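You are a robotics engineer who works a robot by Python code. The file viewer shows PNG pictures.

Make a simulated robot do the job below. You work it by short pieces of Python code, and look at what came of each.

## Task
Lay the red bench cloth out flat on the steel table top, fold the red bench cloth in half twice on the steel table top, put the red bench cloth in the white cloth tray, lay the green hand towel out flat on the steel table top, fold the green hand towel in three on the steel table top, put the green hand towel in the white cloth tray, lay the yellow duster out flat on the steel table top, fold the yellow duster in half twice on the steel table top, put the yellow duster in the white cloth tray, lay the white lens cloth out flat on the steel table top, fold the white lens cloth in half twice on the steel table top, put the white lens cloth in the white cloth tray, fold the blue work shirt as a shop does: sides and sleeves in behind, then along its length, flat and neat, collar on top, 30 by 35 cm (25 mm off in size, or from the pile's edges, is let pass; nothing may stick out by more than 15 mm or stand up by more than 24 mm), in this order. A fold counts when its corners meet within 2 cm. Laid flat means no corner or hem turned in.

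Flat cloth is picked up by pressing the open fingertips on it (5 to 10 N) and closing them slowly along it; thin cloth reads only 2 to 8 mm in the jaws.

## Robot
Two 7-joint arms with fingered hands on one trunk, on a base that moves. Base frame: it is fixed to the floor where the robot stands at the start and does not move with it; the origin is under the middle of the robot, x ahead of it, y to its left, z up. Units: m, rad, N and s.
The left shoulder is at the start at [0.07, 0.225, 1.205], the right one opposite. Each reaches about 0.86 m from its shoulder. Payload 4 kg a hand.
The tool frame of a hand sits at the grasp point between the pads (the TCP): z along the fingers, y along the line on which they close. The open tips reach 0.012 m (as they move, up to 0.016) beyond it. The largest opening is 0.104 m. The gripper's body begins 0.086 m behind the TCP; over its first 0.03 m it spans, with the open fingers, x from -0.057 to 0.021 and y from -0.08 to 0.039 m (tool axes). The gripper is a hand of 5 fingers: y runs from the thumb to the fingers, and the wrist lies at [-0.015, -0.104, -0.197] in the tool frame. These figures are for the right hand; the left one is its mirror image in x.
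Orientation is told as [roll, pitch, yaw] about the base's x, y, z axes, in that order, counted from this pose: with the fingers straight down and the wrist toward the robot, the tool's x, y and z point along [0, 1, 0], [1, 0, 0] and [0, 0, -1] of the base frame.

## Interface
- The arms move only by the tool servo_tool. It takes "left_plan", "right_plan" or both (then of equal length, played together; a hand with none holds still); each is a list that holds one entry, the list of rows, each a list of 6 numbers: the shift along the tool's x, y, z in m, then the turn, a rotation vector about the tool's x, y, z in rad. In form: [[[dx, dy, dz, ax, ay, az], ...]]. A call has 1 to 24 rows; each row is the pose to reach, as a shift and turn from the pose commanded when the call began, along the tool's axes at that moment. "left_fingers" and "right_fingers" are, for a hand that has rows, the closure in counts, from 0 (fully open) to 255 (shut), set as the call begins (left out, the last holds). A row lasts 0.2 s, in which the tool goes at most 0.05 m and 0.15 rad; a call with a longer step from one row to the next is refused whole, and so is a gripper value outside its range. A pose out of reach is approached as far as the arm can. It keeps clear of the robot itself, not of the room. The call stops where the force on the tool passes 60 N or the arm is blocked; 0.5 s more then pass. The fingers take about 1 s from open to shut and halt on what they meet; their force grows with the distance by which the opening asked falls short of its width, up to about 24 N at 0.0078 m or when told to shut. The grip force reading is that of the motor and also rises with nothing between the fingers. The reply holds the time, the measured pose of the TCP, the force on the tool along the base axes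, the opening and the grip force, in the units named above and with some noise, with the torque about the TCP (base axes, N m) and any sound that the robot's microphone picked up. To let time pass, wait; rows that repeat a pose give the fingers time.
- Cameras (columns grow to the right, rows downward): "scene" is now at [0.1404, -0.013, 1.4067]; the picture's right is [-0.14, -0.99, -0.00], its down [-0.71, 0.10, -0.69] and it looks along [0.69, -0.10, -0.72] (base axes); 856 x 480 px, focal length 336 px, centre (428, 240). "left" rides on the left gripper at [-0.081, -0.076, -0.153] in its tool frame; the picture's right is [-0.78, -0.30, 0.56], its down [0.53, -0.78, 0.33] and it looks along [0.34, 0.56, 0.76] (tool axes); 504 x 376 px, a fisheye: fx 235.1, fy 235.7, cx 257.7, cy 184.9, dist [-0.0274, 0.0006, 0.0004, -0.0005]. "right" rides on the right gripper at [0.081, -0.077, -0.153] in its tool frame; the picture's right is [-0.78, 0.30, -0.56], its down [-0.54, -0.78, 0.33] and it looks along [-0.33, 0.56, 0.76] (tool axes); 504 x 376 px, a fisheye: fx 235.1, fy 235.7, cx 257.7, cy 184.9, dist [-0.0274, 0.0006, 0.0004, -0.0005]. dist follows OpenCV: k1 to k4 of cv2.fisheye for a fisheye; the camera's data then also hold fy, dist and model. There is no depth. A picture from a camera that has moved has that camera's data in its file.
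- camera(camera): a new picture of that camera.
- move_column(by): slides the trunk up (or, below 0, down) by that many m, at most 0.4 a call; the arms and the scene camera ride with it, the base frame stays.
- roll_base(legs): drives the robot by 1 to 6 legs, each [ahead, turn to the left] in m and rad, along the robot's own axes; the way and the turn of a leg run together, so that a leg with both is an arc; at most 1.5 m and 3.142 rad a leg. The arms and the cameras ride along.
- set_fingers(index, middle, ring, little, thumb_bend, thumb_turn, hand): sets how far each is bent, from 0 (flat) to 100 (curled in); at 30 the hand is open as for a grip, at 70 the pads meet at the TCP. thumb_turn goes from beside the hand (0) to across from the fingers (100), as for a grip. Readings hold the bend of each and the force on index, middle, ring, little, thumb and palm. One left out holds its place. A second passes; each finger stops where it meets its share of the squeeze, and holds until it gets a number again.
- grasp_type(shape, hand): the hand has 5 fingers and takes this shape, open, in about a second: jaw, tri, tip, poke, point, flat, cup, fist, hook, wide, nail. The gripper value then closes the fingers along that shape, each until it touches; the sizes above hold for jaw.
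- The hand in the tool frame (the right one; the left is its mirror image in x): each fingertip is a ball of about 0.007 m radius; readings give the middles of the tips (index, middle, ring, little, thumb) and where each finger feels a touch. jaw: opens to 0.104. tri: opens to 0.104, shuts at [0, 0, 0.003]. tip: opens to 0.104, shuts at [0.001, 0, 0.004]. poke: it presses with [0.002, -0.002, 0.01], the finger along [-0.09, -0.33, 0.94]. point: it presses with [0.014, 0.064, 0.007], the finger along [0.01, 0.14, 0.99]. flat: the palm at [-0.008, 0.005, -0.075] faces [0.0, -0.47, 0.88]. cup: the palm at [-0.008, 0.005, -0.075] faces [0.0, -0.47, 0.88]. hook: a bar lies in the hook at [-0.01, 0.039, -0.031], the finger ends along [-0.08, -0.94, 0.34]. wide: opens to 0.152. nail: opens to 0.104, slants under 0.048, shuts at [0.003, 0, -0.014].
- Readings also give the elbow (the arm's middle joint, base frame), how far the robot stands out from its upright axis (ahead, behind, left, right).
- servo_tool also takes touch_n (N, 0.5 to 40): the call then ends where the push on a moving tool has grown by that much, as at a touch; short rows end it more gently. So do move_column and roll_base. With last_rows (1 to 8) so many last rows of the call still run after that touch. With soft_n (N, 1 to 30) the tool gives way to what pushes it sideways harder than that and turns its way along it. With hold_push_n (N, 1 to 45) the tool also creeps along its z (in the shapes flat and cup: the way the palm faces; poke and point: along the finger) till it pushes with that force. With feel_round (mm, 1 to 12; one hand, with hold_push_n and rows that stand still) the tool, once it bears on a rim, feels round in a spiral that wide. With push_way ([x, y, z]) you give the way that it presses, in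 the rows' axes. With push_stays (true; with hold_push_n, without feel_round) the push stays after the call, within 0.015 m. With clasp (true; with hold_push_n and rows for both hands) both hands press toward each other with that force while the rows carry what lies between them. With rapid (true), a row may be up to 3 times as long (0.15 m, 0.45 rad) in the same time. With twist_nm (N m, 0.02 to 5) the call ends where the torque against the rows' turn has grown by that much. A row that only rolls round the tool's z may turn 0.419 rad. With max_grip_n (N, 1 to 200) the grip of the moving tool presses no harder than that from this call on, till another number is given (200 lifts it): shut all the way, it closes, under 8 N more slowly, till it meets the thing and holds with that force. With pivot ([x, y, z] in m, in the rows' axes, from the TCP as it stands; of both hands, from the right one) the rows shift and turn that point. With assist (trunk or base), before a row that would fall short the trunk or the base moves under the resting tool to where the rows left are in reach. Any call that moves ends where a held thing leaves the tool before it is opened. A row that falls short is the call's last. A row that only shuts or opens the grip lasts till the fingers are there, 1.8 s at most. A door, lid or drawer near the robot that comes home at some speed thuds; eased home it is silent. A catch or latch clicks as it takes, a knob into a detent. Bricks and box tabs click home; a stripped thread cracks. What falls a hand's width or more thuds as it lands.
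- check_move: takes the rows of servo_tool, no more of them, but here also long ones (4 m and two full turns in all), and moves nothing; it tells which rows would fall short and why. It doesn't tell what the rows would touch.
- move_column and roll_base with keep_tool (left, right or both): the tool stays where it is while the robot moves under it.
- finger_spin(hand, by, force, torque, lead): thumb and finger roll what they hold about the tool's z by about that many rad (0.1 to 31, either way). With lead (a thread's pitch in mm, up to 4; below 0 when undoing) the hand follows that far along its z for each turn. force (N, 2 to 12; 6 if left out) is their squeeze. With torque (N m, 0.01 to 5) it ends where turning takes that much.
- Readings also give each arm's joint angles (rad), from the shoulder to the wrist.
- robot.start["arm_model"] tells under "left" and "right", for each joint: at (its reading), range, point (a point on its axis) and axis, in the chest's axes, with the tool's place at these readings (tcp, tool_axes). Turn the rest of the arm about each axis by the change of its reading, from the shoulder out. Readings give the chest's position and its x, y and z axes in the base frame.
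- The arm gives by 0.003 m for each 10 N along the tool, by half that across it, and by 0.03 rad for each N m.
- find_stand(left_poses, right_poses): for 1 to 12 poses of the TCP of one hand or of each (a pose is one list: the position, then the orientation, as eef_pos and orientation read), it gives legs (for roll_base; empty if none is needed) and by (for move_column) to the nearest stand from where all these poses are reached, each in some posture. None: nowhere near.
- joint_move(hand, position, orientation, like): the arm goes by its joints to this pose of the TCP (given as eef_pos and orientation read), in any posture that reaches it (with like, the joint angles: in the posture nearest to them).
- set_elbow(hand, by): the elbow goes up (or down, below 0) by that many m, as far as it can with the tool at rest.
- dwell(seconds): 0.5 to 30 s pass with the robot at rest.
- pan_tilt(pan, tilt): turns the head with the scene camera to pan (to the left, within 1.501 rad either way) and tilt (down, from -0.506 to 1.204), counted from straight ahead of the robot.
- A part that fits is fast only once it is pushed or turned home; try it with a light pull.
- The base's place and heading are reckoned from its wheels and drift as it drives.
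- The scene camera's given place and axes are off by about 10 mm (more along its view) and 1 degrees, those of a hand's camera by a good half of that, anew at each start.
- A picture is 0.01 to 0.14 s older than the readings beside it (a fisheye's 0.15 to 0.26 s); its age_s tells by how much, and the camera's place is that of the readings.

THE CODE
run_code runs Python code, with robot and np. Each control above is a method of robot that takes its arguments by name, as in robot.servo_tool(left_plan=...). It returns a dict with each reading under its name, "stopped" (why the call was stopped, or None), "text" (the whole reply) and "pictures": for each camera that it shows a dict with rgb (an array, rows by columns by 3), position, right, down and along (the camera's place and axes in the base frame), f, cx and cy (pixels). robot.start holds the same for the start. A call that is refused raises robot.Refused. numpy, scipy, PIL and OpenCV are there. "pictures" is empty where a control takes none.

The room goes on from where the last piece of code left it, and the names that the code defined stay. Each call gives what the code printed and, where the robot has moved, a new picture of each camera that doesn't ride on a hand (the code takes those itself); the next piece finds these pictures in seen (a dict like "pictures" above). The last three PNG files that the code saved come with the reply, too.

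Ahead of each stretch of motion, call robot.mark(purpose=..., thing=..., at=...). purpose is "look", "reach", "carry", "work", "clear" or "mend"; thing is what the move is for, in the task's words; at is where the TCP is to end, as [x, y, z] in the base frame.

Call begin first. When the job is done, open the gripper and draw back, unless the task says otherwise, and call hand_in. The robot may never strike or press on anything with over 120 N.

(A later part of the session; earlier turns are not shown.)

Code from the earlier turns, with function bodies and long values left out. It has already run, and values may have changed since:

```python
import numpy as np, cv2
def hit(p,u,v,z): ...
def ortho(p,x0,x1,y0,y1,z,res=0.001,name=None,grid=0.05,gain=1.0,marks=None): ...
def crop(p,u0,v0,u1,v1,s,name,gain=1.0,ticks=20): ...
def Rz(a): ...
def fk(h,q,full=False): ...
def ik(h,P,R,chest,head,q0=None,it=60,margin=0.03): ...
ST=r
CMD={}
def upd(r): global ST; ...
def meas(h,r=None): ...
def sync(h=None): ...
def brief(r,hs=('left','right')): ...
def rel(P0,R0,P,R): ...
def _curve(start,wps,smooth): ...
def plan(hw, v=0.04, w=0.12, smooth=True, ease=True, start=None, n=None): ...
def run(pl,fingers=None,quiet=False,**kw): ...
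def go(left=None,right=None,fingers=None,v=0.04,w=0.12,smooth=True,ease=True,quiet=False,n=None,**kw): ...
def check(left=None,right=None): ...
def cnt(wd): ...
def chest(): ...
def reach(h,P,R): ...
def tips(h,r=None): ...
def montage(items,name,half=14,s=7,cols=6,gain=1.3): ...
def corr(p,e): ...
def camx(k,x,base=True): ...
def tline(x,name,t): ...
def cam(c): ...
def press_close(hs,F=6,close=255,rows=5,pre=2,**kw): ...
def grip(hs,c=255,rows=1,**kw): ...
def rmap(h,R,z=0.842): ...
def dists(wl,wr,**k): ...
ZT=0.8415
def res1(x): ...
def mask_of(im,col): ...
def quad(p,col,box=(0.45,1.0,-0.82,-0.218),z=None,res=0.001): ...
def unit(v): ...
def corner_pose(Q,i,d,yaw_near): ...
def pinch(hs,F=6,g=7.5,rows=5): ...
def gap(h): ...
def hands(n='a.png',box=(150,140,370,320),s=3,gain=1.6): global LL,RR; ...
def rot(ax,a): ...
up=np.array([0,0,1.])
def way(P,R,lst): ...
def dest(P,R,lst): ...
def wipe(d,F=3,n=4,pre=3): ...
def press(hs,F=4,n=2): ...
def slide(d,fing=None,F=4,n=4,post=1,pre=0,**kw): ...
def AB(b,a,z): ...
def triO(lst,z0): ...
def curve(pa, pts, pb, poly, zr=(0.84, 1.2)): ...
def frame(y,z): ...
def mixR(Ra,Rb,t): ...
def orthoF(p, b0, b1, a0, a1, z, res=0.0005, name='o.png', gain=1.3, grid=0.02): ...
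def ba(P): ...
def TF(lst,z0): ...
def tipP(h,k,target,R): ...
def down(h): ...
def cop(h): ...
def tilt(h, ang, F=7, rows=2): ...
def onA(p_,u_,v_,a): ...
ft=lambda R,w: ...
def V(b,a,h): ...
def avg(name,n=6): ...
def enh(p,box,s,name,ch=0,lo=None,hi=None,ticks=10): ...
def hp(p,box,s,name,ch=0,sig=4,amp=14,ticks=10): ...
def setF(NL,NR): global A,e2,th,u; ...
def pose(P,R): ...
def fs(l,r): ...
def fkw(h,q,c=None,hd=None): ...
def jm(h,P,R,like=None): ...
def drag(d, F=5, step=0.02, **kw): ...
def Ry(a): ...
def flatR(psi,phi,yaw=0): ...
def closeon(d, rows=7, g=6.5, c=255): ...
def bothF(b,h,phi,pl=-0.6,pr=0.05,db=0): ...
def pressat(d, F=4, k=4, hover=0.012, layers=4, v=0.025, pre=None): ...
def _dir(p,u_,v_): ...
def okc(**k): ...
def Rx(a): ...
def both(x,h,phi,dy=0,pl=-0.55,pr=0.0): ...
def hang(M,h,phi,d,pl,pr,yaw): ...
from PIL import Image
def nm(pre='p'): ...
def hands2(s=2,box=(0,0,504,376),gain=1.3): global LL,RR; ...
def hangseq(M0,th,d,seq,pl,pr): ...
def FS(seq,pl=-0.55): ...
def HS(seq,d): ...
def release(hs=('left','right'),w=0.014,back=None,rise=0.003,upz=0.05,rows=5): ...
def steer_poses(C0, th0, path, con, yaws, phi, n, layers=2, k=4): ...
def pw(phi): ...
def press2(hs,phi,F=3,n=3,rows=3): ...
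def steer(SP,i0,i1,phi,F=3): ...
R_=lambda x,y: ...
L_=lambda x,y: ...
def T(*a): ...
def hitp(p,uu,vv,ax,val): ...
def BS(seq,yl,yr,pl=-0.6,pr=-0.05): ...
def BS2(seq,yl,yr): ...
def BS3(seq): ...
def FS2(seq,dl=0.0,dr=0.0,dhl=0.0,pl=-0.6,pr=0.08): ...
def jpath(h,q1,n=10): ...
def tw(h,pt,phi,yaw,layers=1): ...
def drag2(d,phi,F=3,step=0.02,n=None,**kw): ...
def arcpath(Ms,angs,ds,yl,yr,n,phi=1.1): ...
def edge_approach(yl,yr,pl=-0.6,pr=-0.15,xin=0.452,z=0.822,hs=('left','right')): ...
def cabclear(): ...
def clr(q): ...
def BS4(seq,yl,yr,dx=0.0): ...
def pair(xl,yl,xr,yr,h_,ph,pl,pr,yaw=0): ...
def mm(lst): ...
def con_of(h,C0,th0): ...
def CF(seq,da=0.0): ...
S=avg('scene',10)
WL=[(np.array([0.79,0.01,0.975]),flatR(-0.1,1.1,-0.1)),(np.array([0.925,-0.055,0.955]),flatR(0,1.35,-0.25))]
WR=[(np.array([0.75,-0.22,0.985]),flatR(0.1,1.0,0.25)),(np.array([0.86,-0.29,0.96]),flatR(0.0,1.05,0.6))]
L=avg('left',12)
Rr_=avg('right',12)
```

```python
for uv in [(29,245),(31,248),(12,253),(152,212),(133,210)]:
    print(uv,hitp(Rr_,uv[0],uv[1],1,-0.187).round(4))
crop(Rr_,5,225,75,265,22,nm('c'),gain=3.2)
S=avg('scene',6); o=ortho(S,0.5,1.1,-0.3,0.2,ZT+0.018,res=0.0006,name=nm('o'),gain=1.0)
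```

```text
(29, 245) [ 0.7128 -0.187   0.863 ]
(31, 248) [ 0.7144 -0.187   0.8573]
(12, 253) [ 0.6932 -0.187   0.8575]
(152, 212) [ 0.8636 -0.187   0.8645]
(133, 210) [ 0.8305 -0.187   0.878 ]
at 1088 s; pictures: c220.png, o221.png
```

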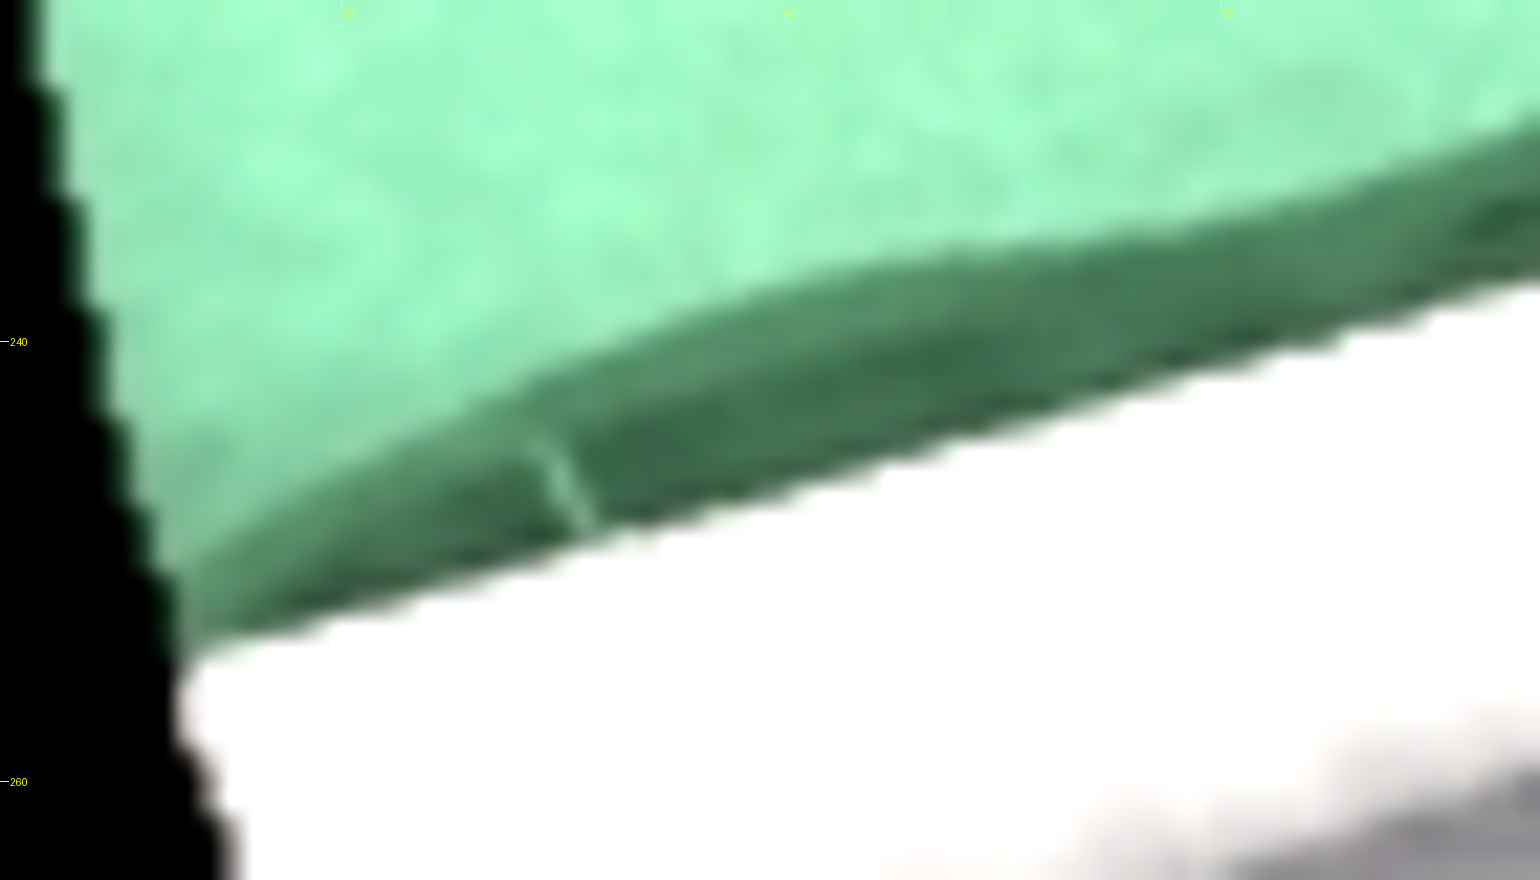

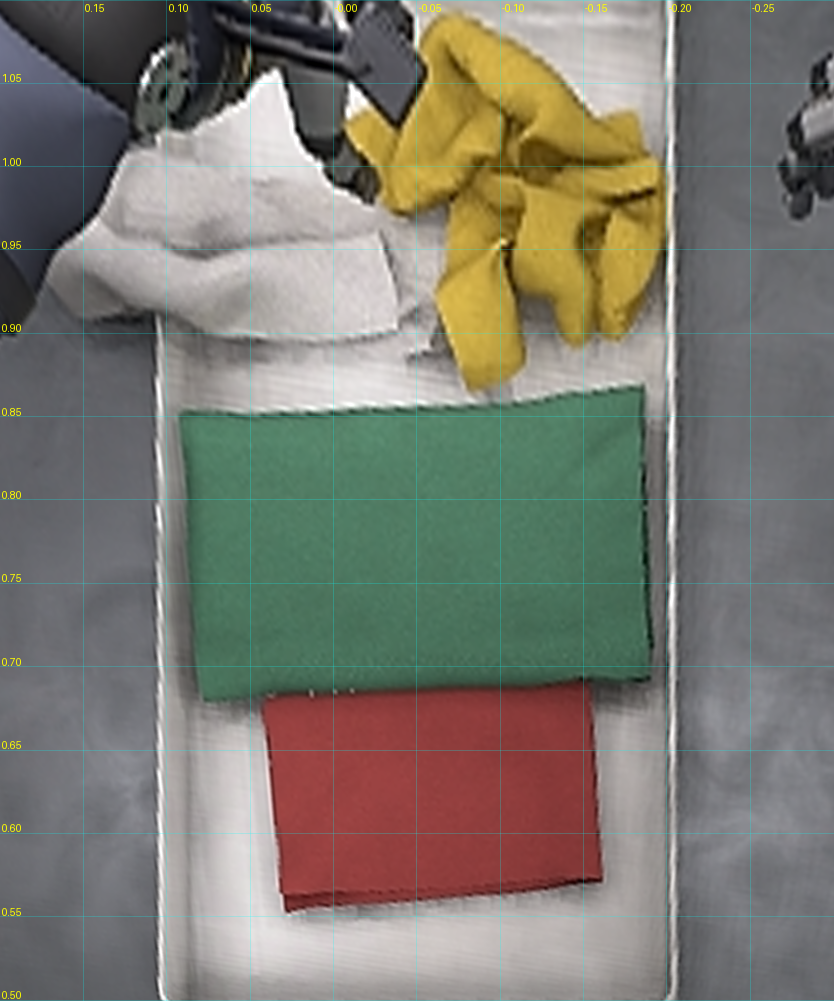

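```python
Rl=flatR(0,1.88,-0.35); Rr=flatR(0,1.4,0.3)
fm=np.array([0.0,0.0295,0.0045])
PLa=np.array([0.881,-0.162,ZT+0.0225])-Rl@fm
tr=np.array([0,-0.016,0.003]); PRa=np.array([0.700,-0.172,ZT+0.022])-Rr@tr
WL=[(np.array([0.885,-0.12,0.93]),flatR(0,1.7,-0.32)),(PLa+up*0.025,Rl),(PLa,Rl)]
WR=[(np.array([0.77,-0.235,0.945]),flatR(0,1.25,0.42)),(PRa+up*0.035,Rr),(PRa,Rr)]
r=check(left=WL+[(PLa-np.array([0.032,0,0]),Rl)],right=WR+[(PRa,Rr)])
print(PLa,PRa)
```

```text
every row is in reach
left fingertips at the last pose, as now bent (base frame): [[0.842, -0.169, 0.865], [0.849, -0.152, 0.865], [0.843, -0.133, 0.932], [0.847, -0.123, 0.938], [0.8, -0.144, 0.882]]
right fingertips at the last pose, as now bent (base frame): [[0.736, -0.152, 0.869], [0.742, -0.169, 0.869], [0.707, -0.196, 0.922], [0.708, -0.208, 0.928], [0.691, -0.175, 0.861]]
[ 0.8559 -0.1528  0.8773] [ 0.7146 -0.1675  0.8692]
at 1088 s; pictures: scene
```

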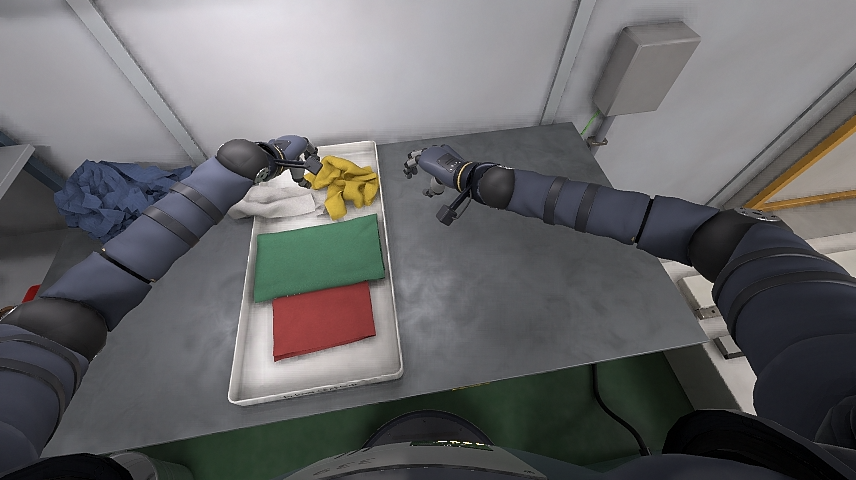

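```python
Rr=flatR(0,1.25,0.3); tr=np.array([0,-0.022,0.003]); PRa=np.array([0.700,-0.172,ZT+0.024])-Rr@tr
WR=[(np.array([0.77,-0.235,0.945]),flatR(0,1.2,0.42)),(PRa+up*0.035,Rr),(PRa,Rr)]
robot.mark(purpose='mend',thing='green hand towel',at=PLa.tolist())
r=go(left=WL,right=WR,fingers={'left':cnt(0.045),'right':cnt(0.03)},v=0.03)
press2(['right'],1.25,F=2.5,n=2,rows=2)
print(tips('left')[[0,1,4]].round(4),tips('right')[[0,1,4]].round(4))
hands2(s=1.9,gain=1.3)
```

```text
left p [0.8581, -0.1539, 0.8785] o [0.005, 0.306, -0.348] F [0.8, 1.1, 0.1] w 0.0447 gf 0.1 ff [0.0, 0.0, 0.1, 0.1, 0.0, 0.0] el [0.5853, 0.071, 1.122]
right p [0.7199, -0.1655, 0.8745] o [0.0, -0.323, 0.3] F [0.2, 1.3, 0.3] w 0.0319 gf 0.0 ff [0.1, 0.0, 0.0, 0.0, 0.0, 0.0] el [0.4708, -0.5199, 1.0651]
t 1090.6 stopped None 
press [([0.7205, -0.1666, 0.8721], [0.7, -0.5, 0.5], [0.0, 0.0, 0.0, 0.0, 0.0, 0.1])]
press [([0.72, -0.1673, 0.8702], [0.4, 0.6, 0.6], [0.0, 0.1, 0.1, 0.0, 0.0, 0.0])]
[[ 0.8804 -0.1715  0.866 ]
 [ 0.8885 -0.155   0.8652]
 [ 0.8305 -0.1442  0.8853]] [[ 0.7388 -0.1532  0.8736]
 [ 0.7451 -0.1697  0.8738]
 [ 0.7002 -0.1739  0.8598]]
at 1092 s; pictures: scene, h222.png
```

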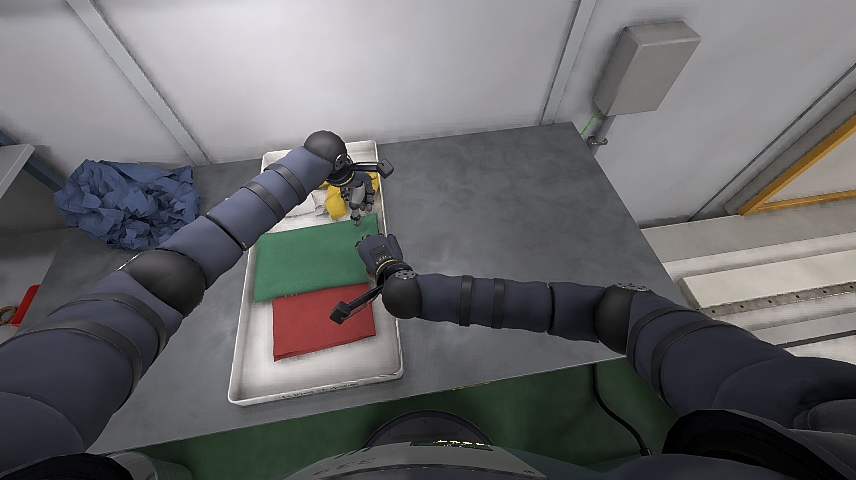

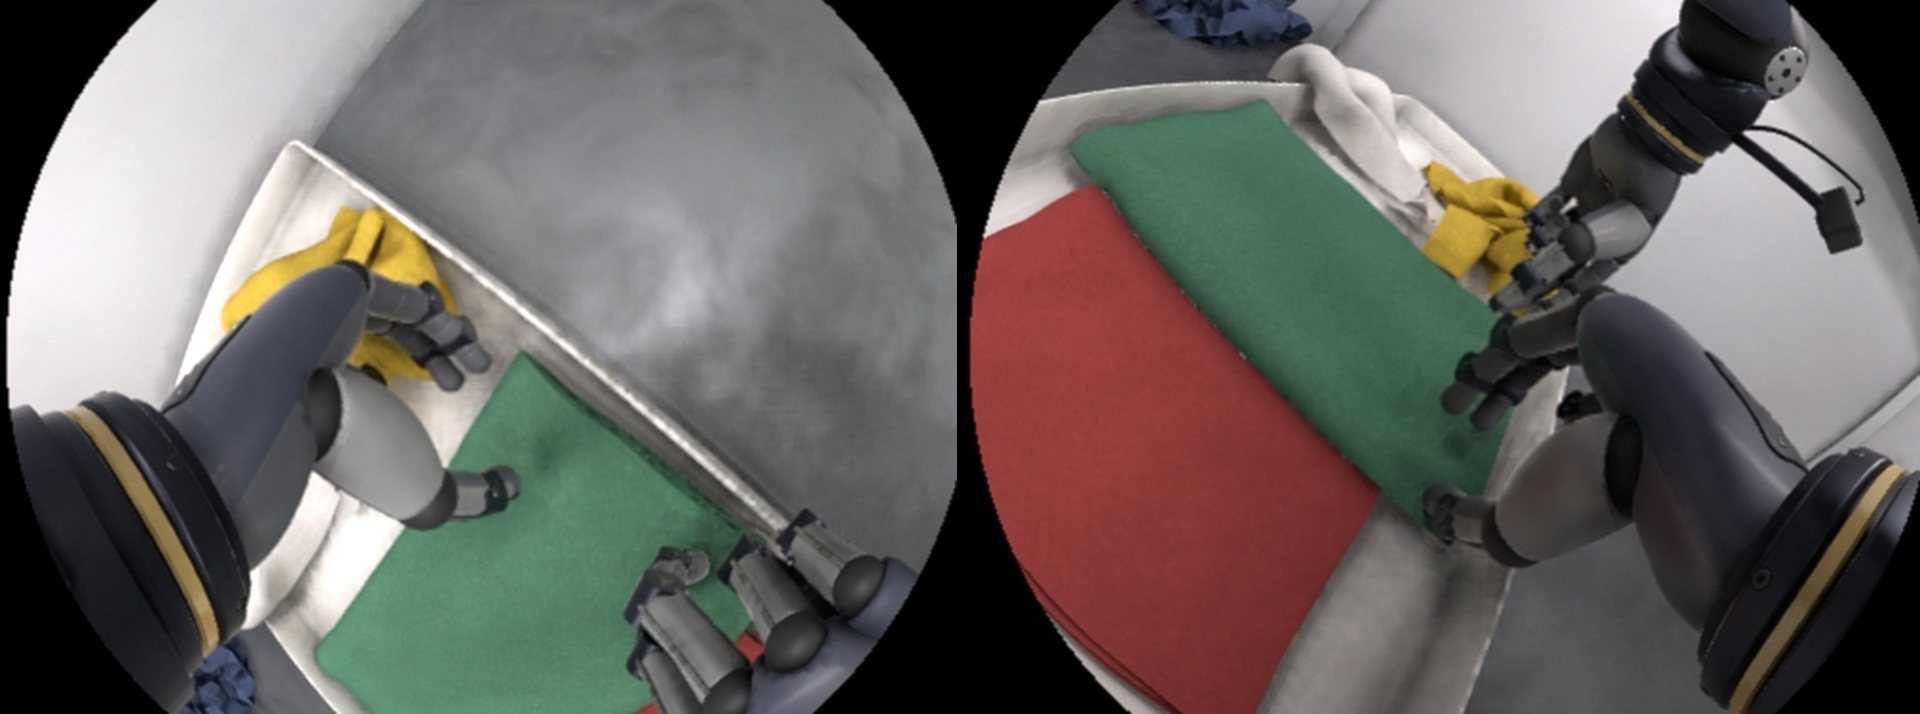

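```python
L=avg('left',12); crop(L,255,170,415,310,10,nm('c'),gain=2.4)
print(L['position'])
```

```text
[ 0.7925 -0.2217  1.0548]
at 1092 s; pictures: c223.png
```

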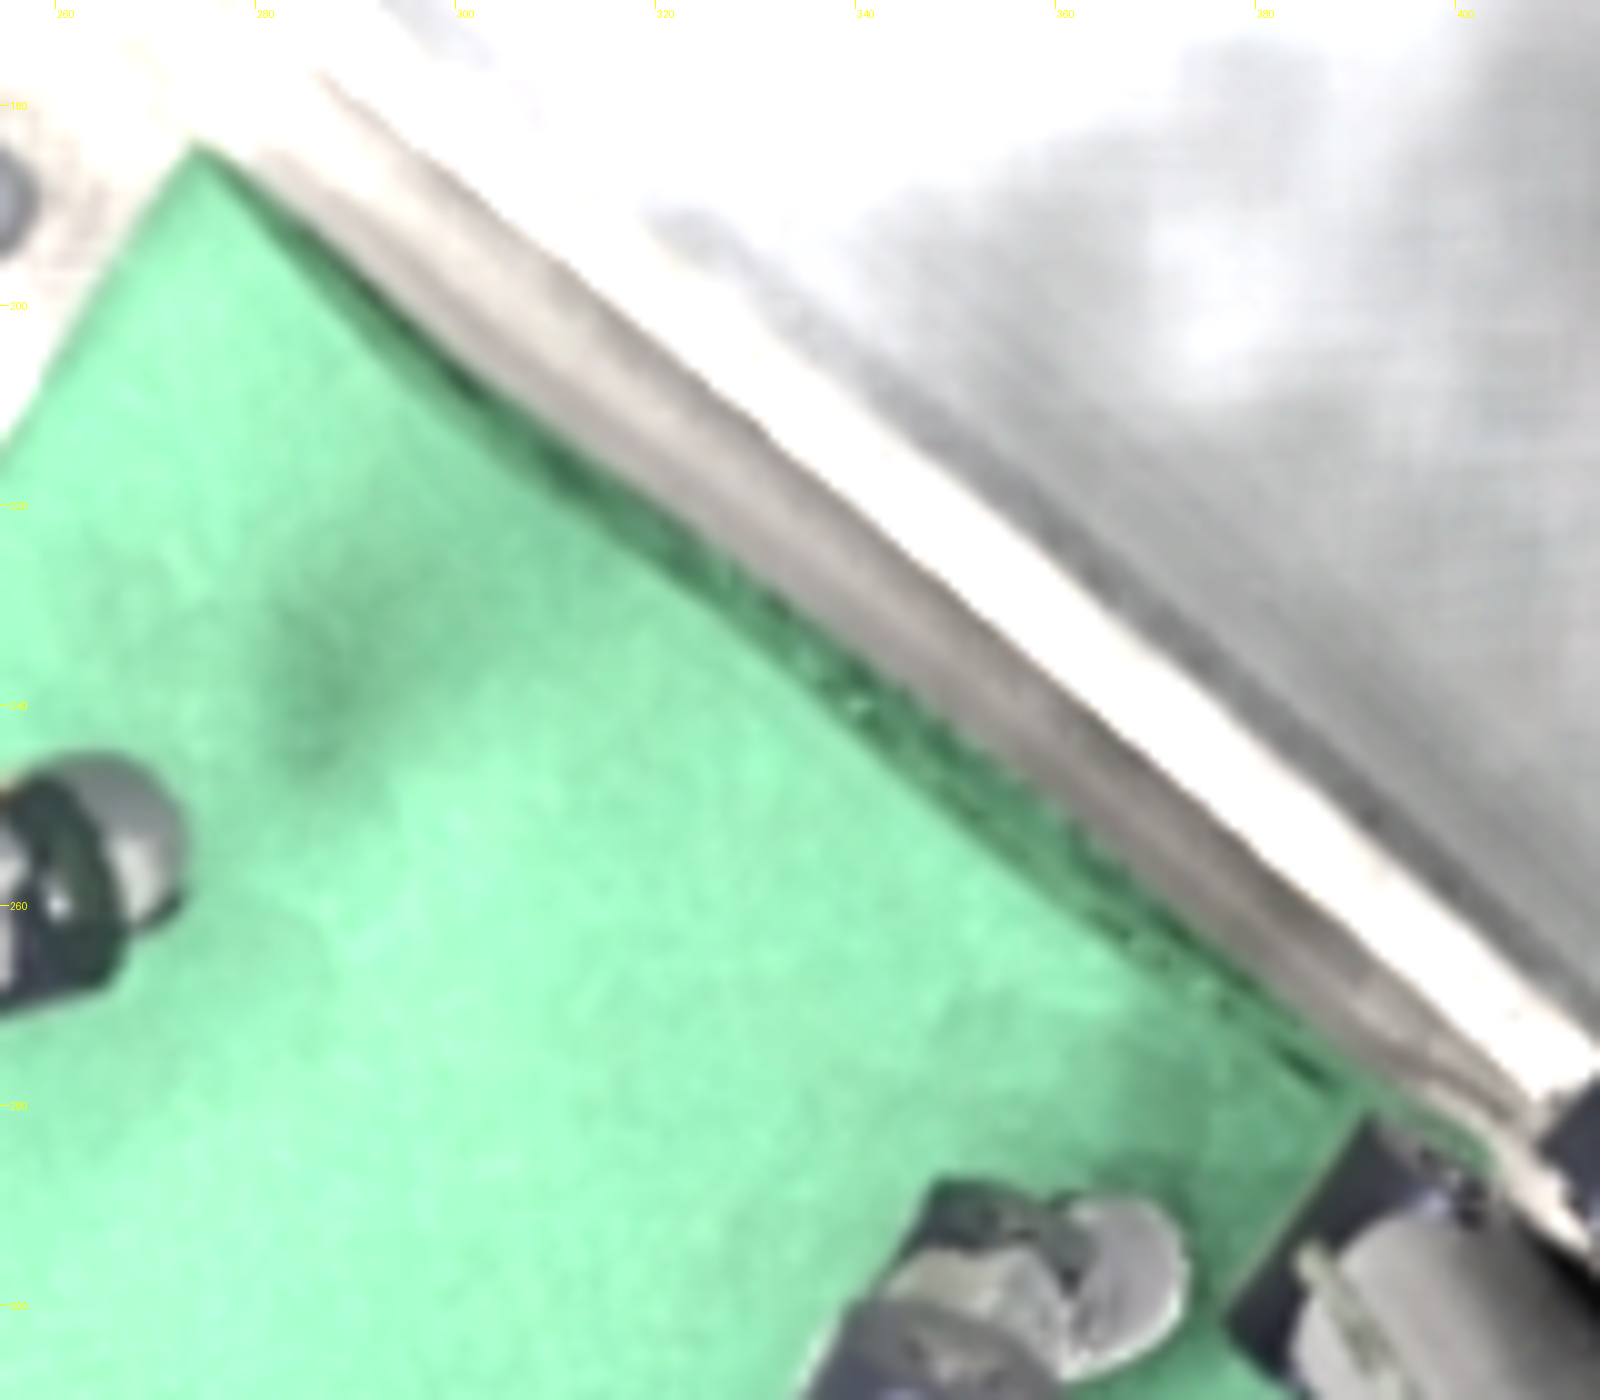

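```python
PL0,RL0=CMD['left']; PR0,RR0=CMD['right']
r=go(left=[(PL0+np.array([-0.008,0,-0.001]),RL0)],right=[(PR0-up*0.002,RR0)],n=1,quiet=True)
r=go(left=[(PL0+np.array([-0.031,0,-0.001]),RL0)],n=4); print(ST['right_force'])
print(tips('left')[[0,1,4]].round(4),tips('right')[[0,1,4]].round(4))
hands2(s=1.9,gain=1.3)
L=avg('left',8); crop(L,235,160,415,310,9,nm('c'),gain=2.2)
```

```text
left p [0.8262, -0.153, 0.8759] o [0.005, 0.306, -0.348] F [0.9, 0.4, 0.7] w 0.0447 gf 0.0 ff [0.0, 0.1, 0.1, 0.1, 0.0, 0.0] el [0.5716, 0.0895, 1.1159]
t 1094.0 stopped None 
[0.3, -0.6, 0.5]
[[ 0.8484 -0.1707  0.8633]
 [ 0.8565 -0.1542  0.8625]
 [ 0.7985 -0.1434  0.8826]] [[ 0.7389 -0.1527  0.8723]
 [ 0.7452 -0.1692  0.8724]
 [ 0.6997 -0.1729  0.8595]]
at 1094 s; pictures: scene, h224.png, c225.png
```

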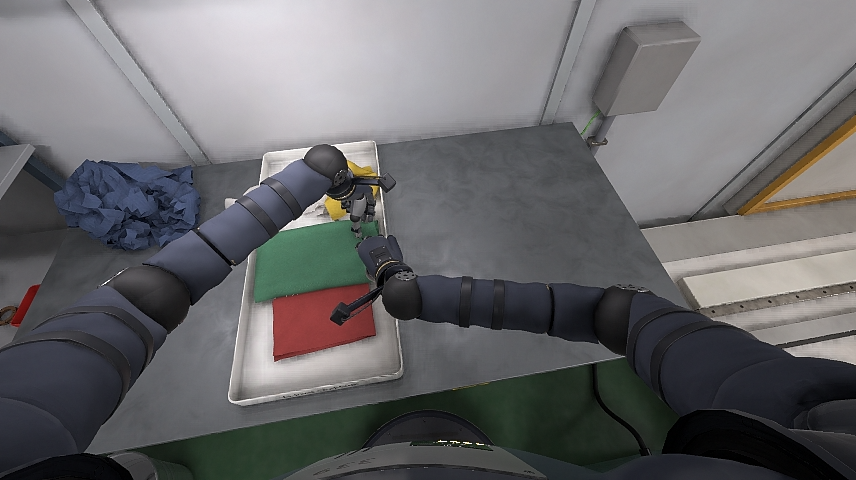

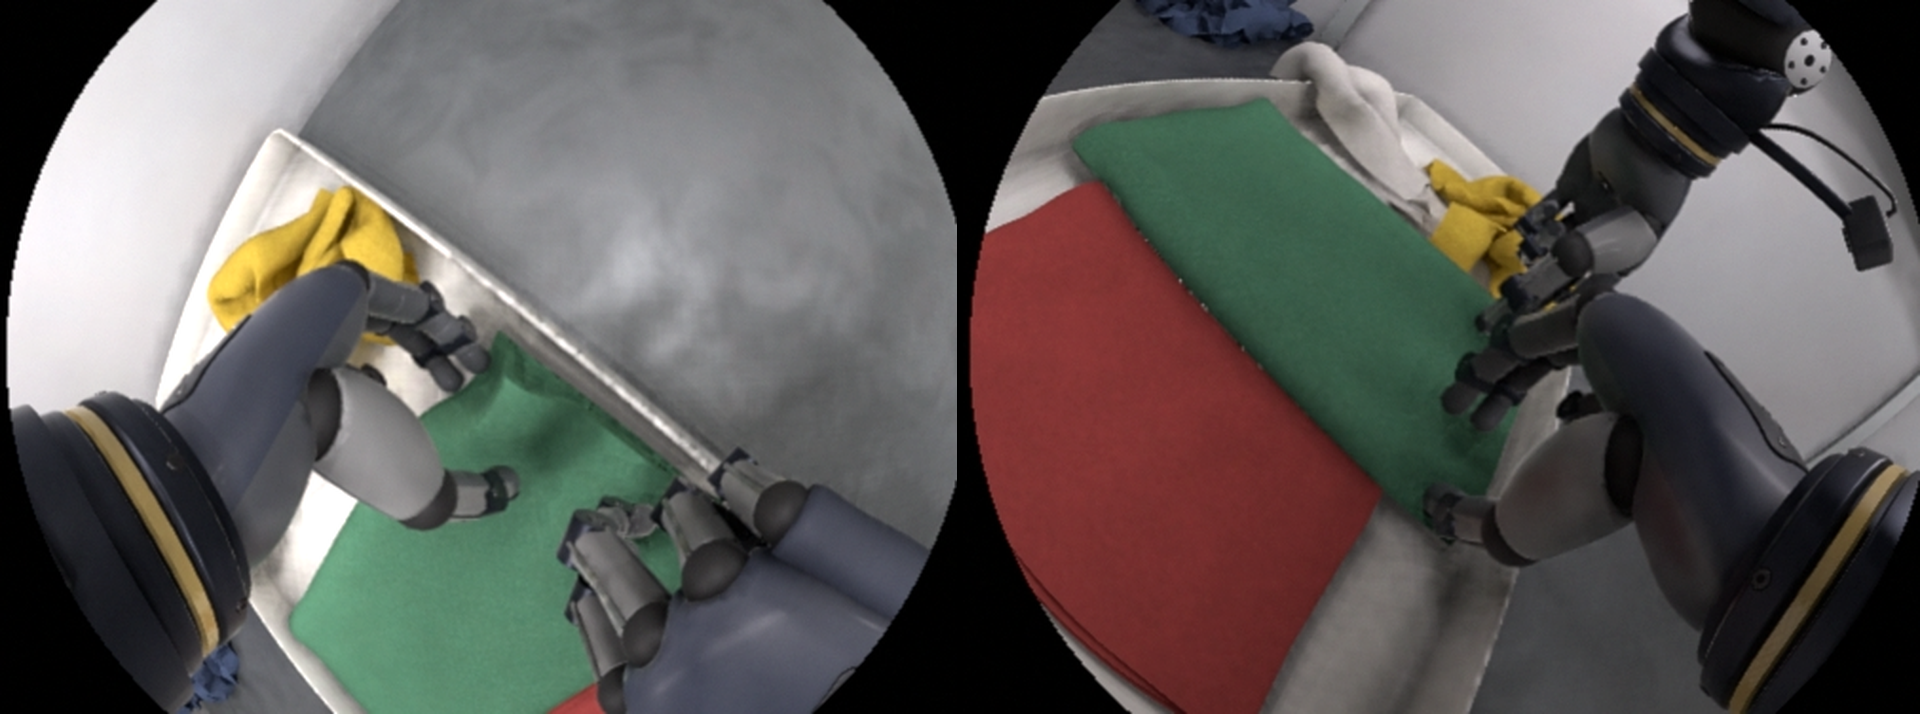

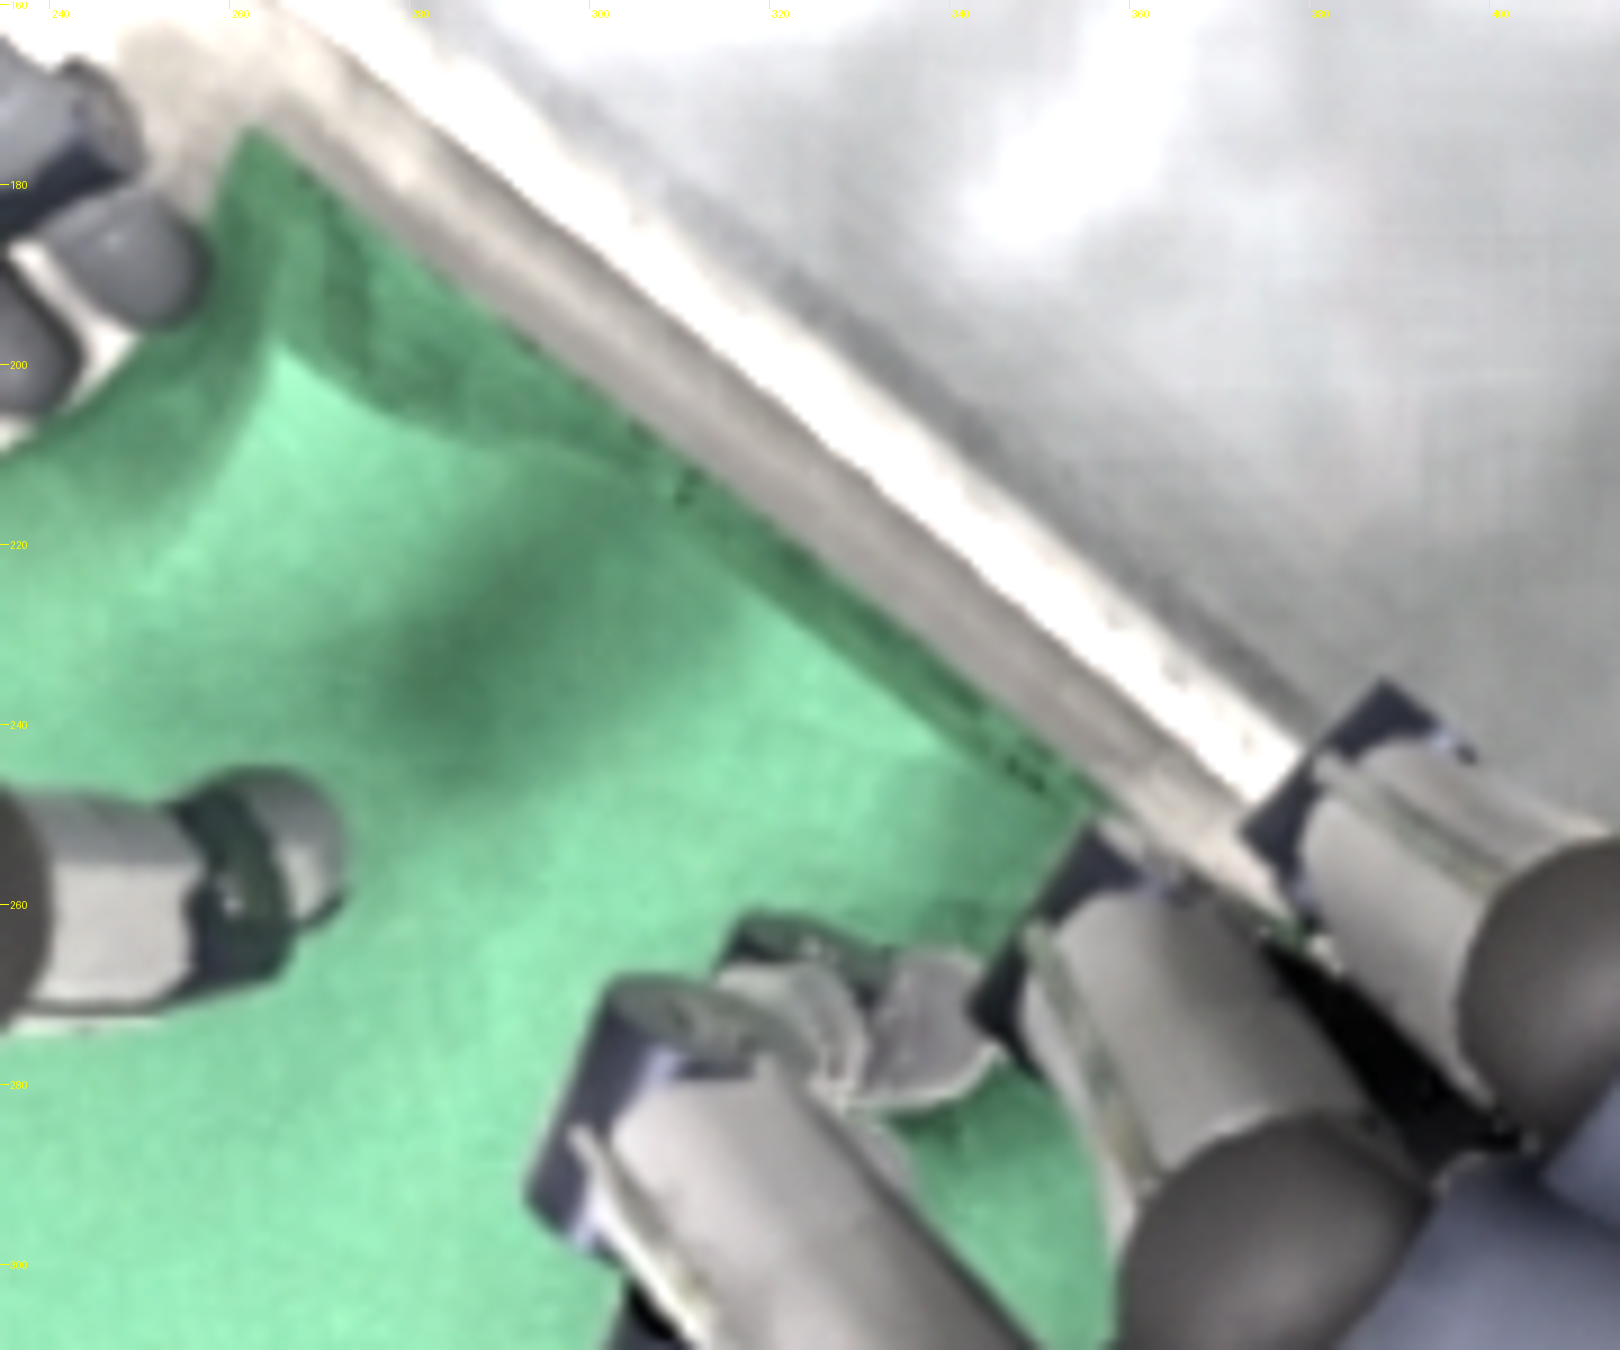

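```python
for uv,z in [((250,198),0.008),((250,198),0.022),((237,209),0.008),((262,174),0.008),((262,174),0.02),((257,188),0.008)]:
    print(uv,z,hit(L,uv[0],uv[1],ZT+z).round(4))
PL1,RL1=CMD['left']; PR1,RR1=CMD['right']
WL=[(PL1+np.array([0.012,0,0.002]),RL1),(PL1+np.array([0.03,0,0.012]),RL1),(PL1+np.array([0.045,0.0,0.045]),flatR(0,1.8,-0.35))]
WR=[(PR1,RR1),(PR1+up*0.02,RR1),(PR1+up*0.05,RR1)]
r=go(left=WL,right=WR,v=0.015)
hands2(s=1.9,gain=1.3)
L=avg('left',8); crop(L,235,160,415,330,8,nm('c'),gain=2.2)
```

```text
(250, 198) 0.008 [ 0.8486 -0.158   0.8495]
(250, 198) 0.022 [ 0.8425 -0.1625  0.8635]
(237, 209) 0.008 [ 0.8531 -0.1403  0.8495]
(262, 174) 0.008 [ 0.8531 -0.1838  0.8495]
(262, 174) 0.02 [ 0.8476 -0.1861  0.8615]
(257, 188) 0.008 [ 0.8488 -0.1702  0.8495]
left p [0.8716, -0.1527, 0.9201] o [-0.004, 0.232, -0.351] F [0.1, 0.4, 0.0] w 0.0447 gf 0.1 ff [0.0, 0.1, 0.0, 0.0, 0.0, 0.0] el [0.5886, 0.0874, 1.1363]
right p [0.7199, -0.1646, 0.9201] o [0.0, -0.322, 0.301] F [-0.7, -0.1, -0.4] w 0.0291 gf 0.0 ff [0.0, 0.1, 0.0, 0.1, 0.0, 0.0] el [0.4815, -0.5247, 1.0751]
t 1096.0 stopped None
at 1096 s; pictures: scene, h226.png, c227.png
```

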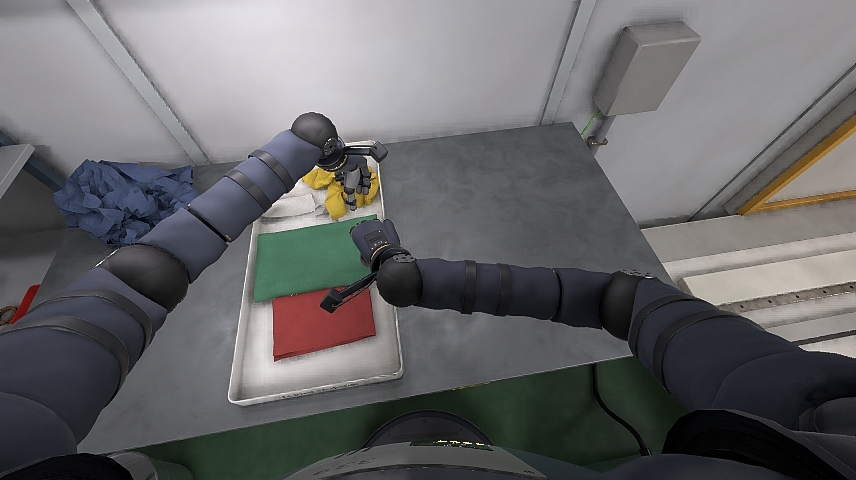

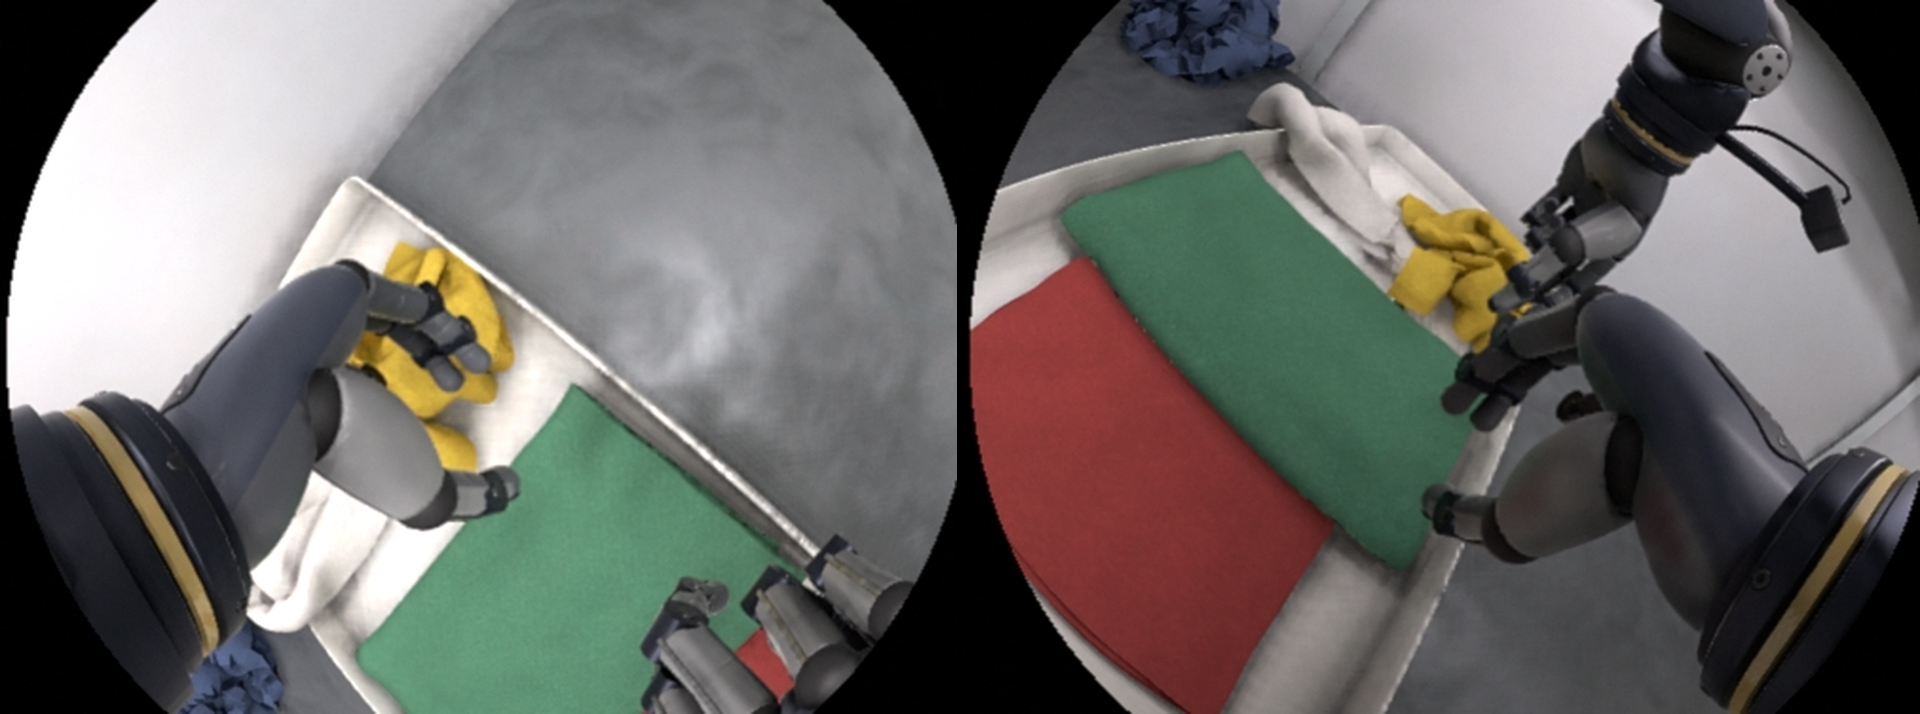

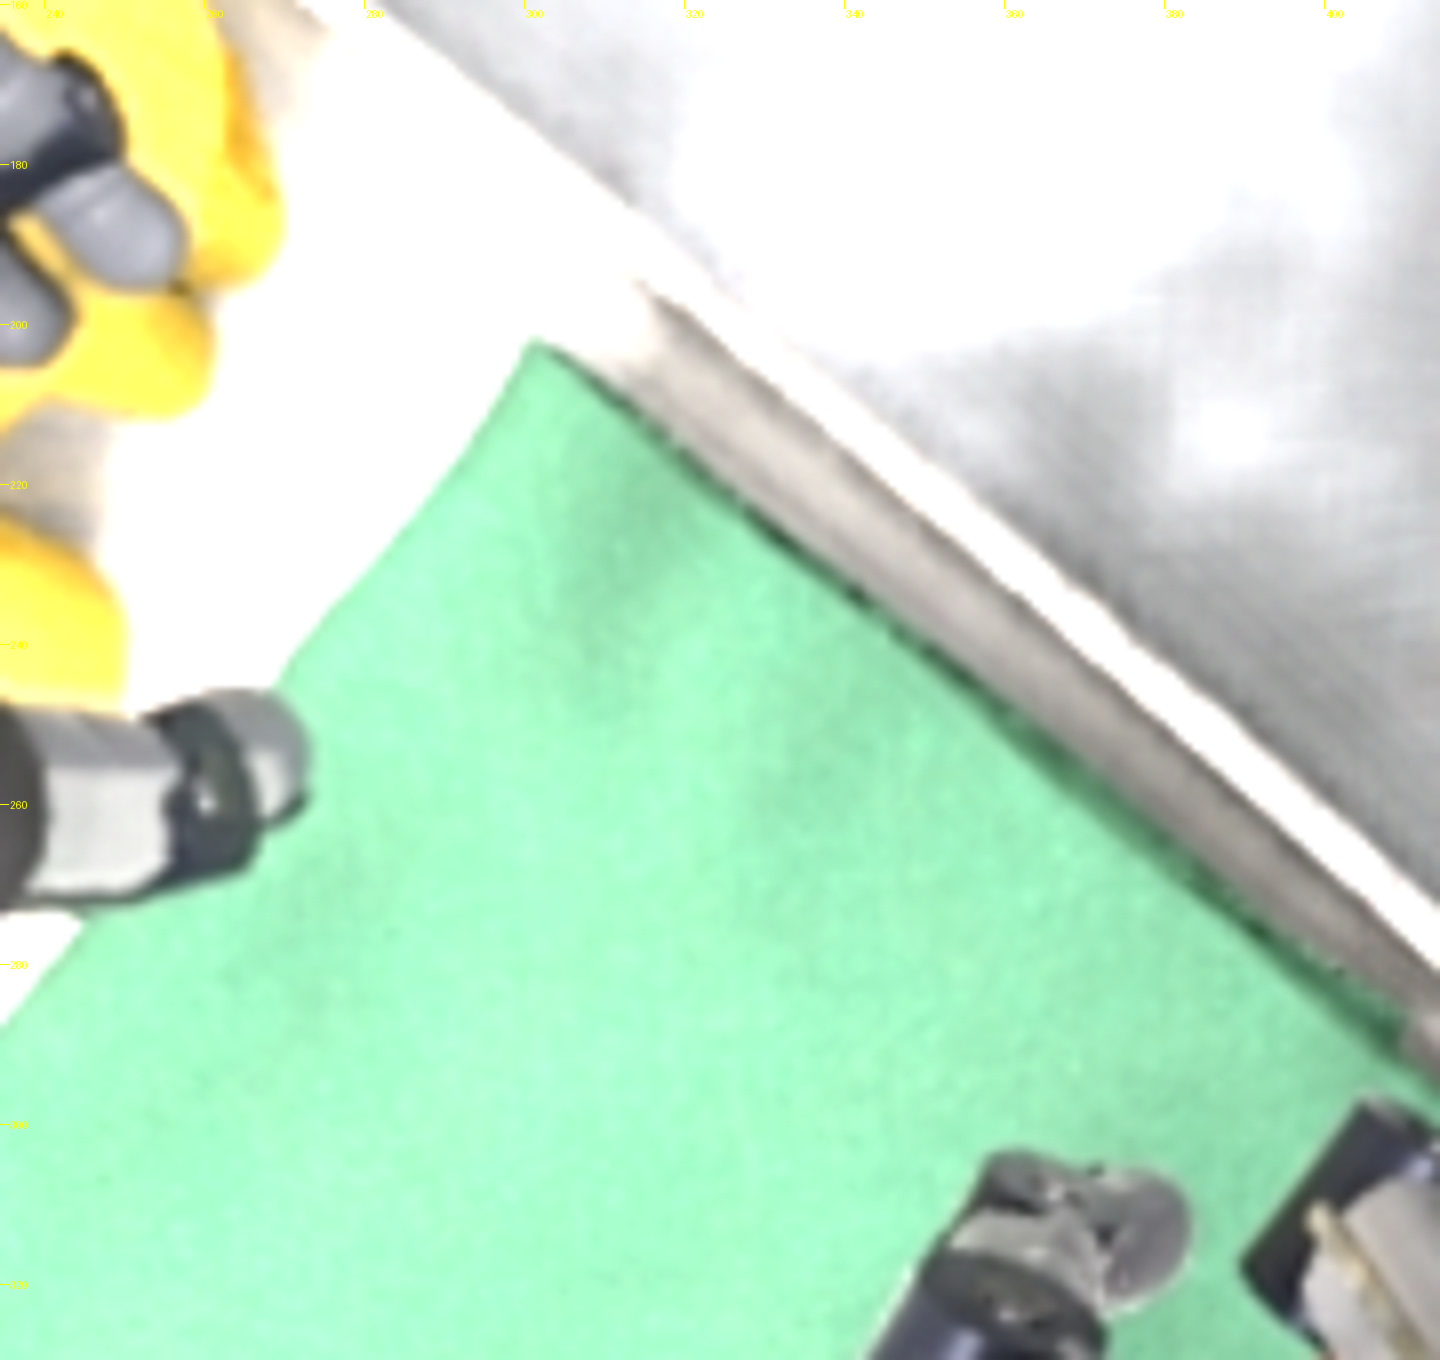

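```python
for uv,z in [((411,289),0.016),((301,202),0.022),((280,232),0.02)]:
    print(uv,z,hit(L,uv[0],uv[1],ZT+z).round(4))
print('crease',hit(*R_(1402,570),ZT+0.012).round(4))
robot.mark(purpose='reach',thing='yellow duster',at=[0.90,-0.085,0.875])
WL=[(np.array([0.885,-0.11,0.945]),flatR(0,1.55,-0.3)),(np.array([0.895,-0.075,0.935]),flatR(0,1.3,-0.25))]
WR=[(np.array([0.77,-0.235,0.955]),flatR(0,1.15,0.45)),(np.array([0.85,-0.285,0.945]),flatR(0.0,1.1,0.7))]
r=go(left=WL,right=WR,fingers={'left':cnt(0.035),'right':cnt(0.035)})
L=avg('left',10); Rr_=avg('right',12); LL,RR=L,Rr_
crop(Rr_,0,180,170,290,10,nm('c'),gain=3.0)
crop(L,235,95,420,275,8,nm('c'),gain=1.15)
```

```text
(411, 289) 0.016 [ 0.7154 -0.1914  0.8575]
(301, 202) 0.022 [ 0.8625 -0.1839  0.8635]
(280, 232) 0.02 [ 0.8604 -0.1448  0.8615]
crease [ 0.6958 -0.1944  0.8535]
left p [0.8936, -0.0734, 0.9329] o [-0.001, -0.266, -0.249] F [0.3, 0.0, 0.3] w 0.0361 gf 0.1 ff [0.1, 0.0, 0.0, 0.1, 0.0, 0.1] el [0.5112, 0.1801, 1.108]
right p [0.8515, -0.2838, 0.9428] o [0.0, -0.463, 0.696] F [0.0, 0.2, 0.2] w 0.0327 gf 0.1 ff [0.0, 0.0, 0.0, 0.1, 0.1, 0.0] el [0.5203, -0.6173, 1.1846]
t 1097.9 stopped None
at 1098 s; pictures: scene, c228.png, c229.png
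```

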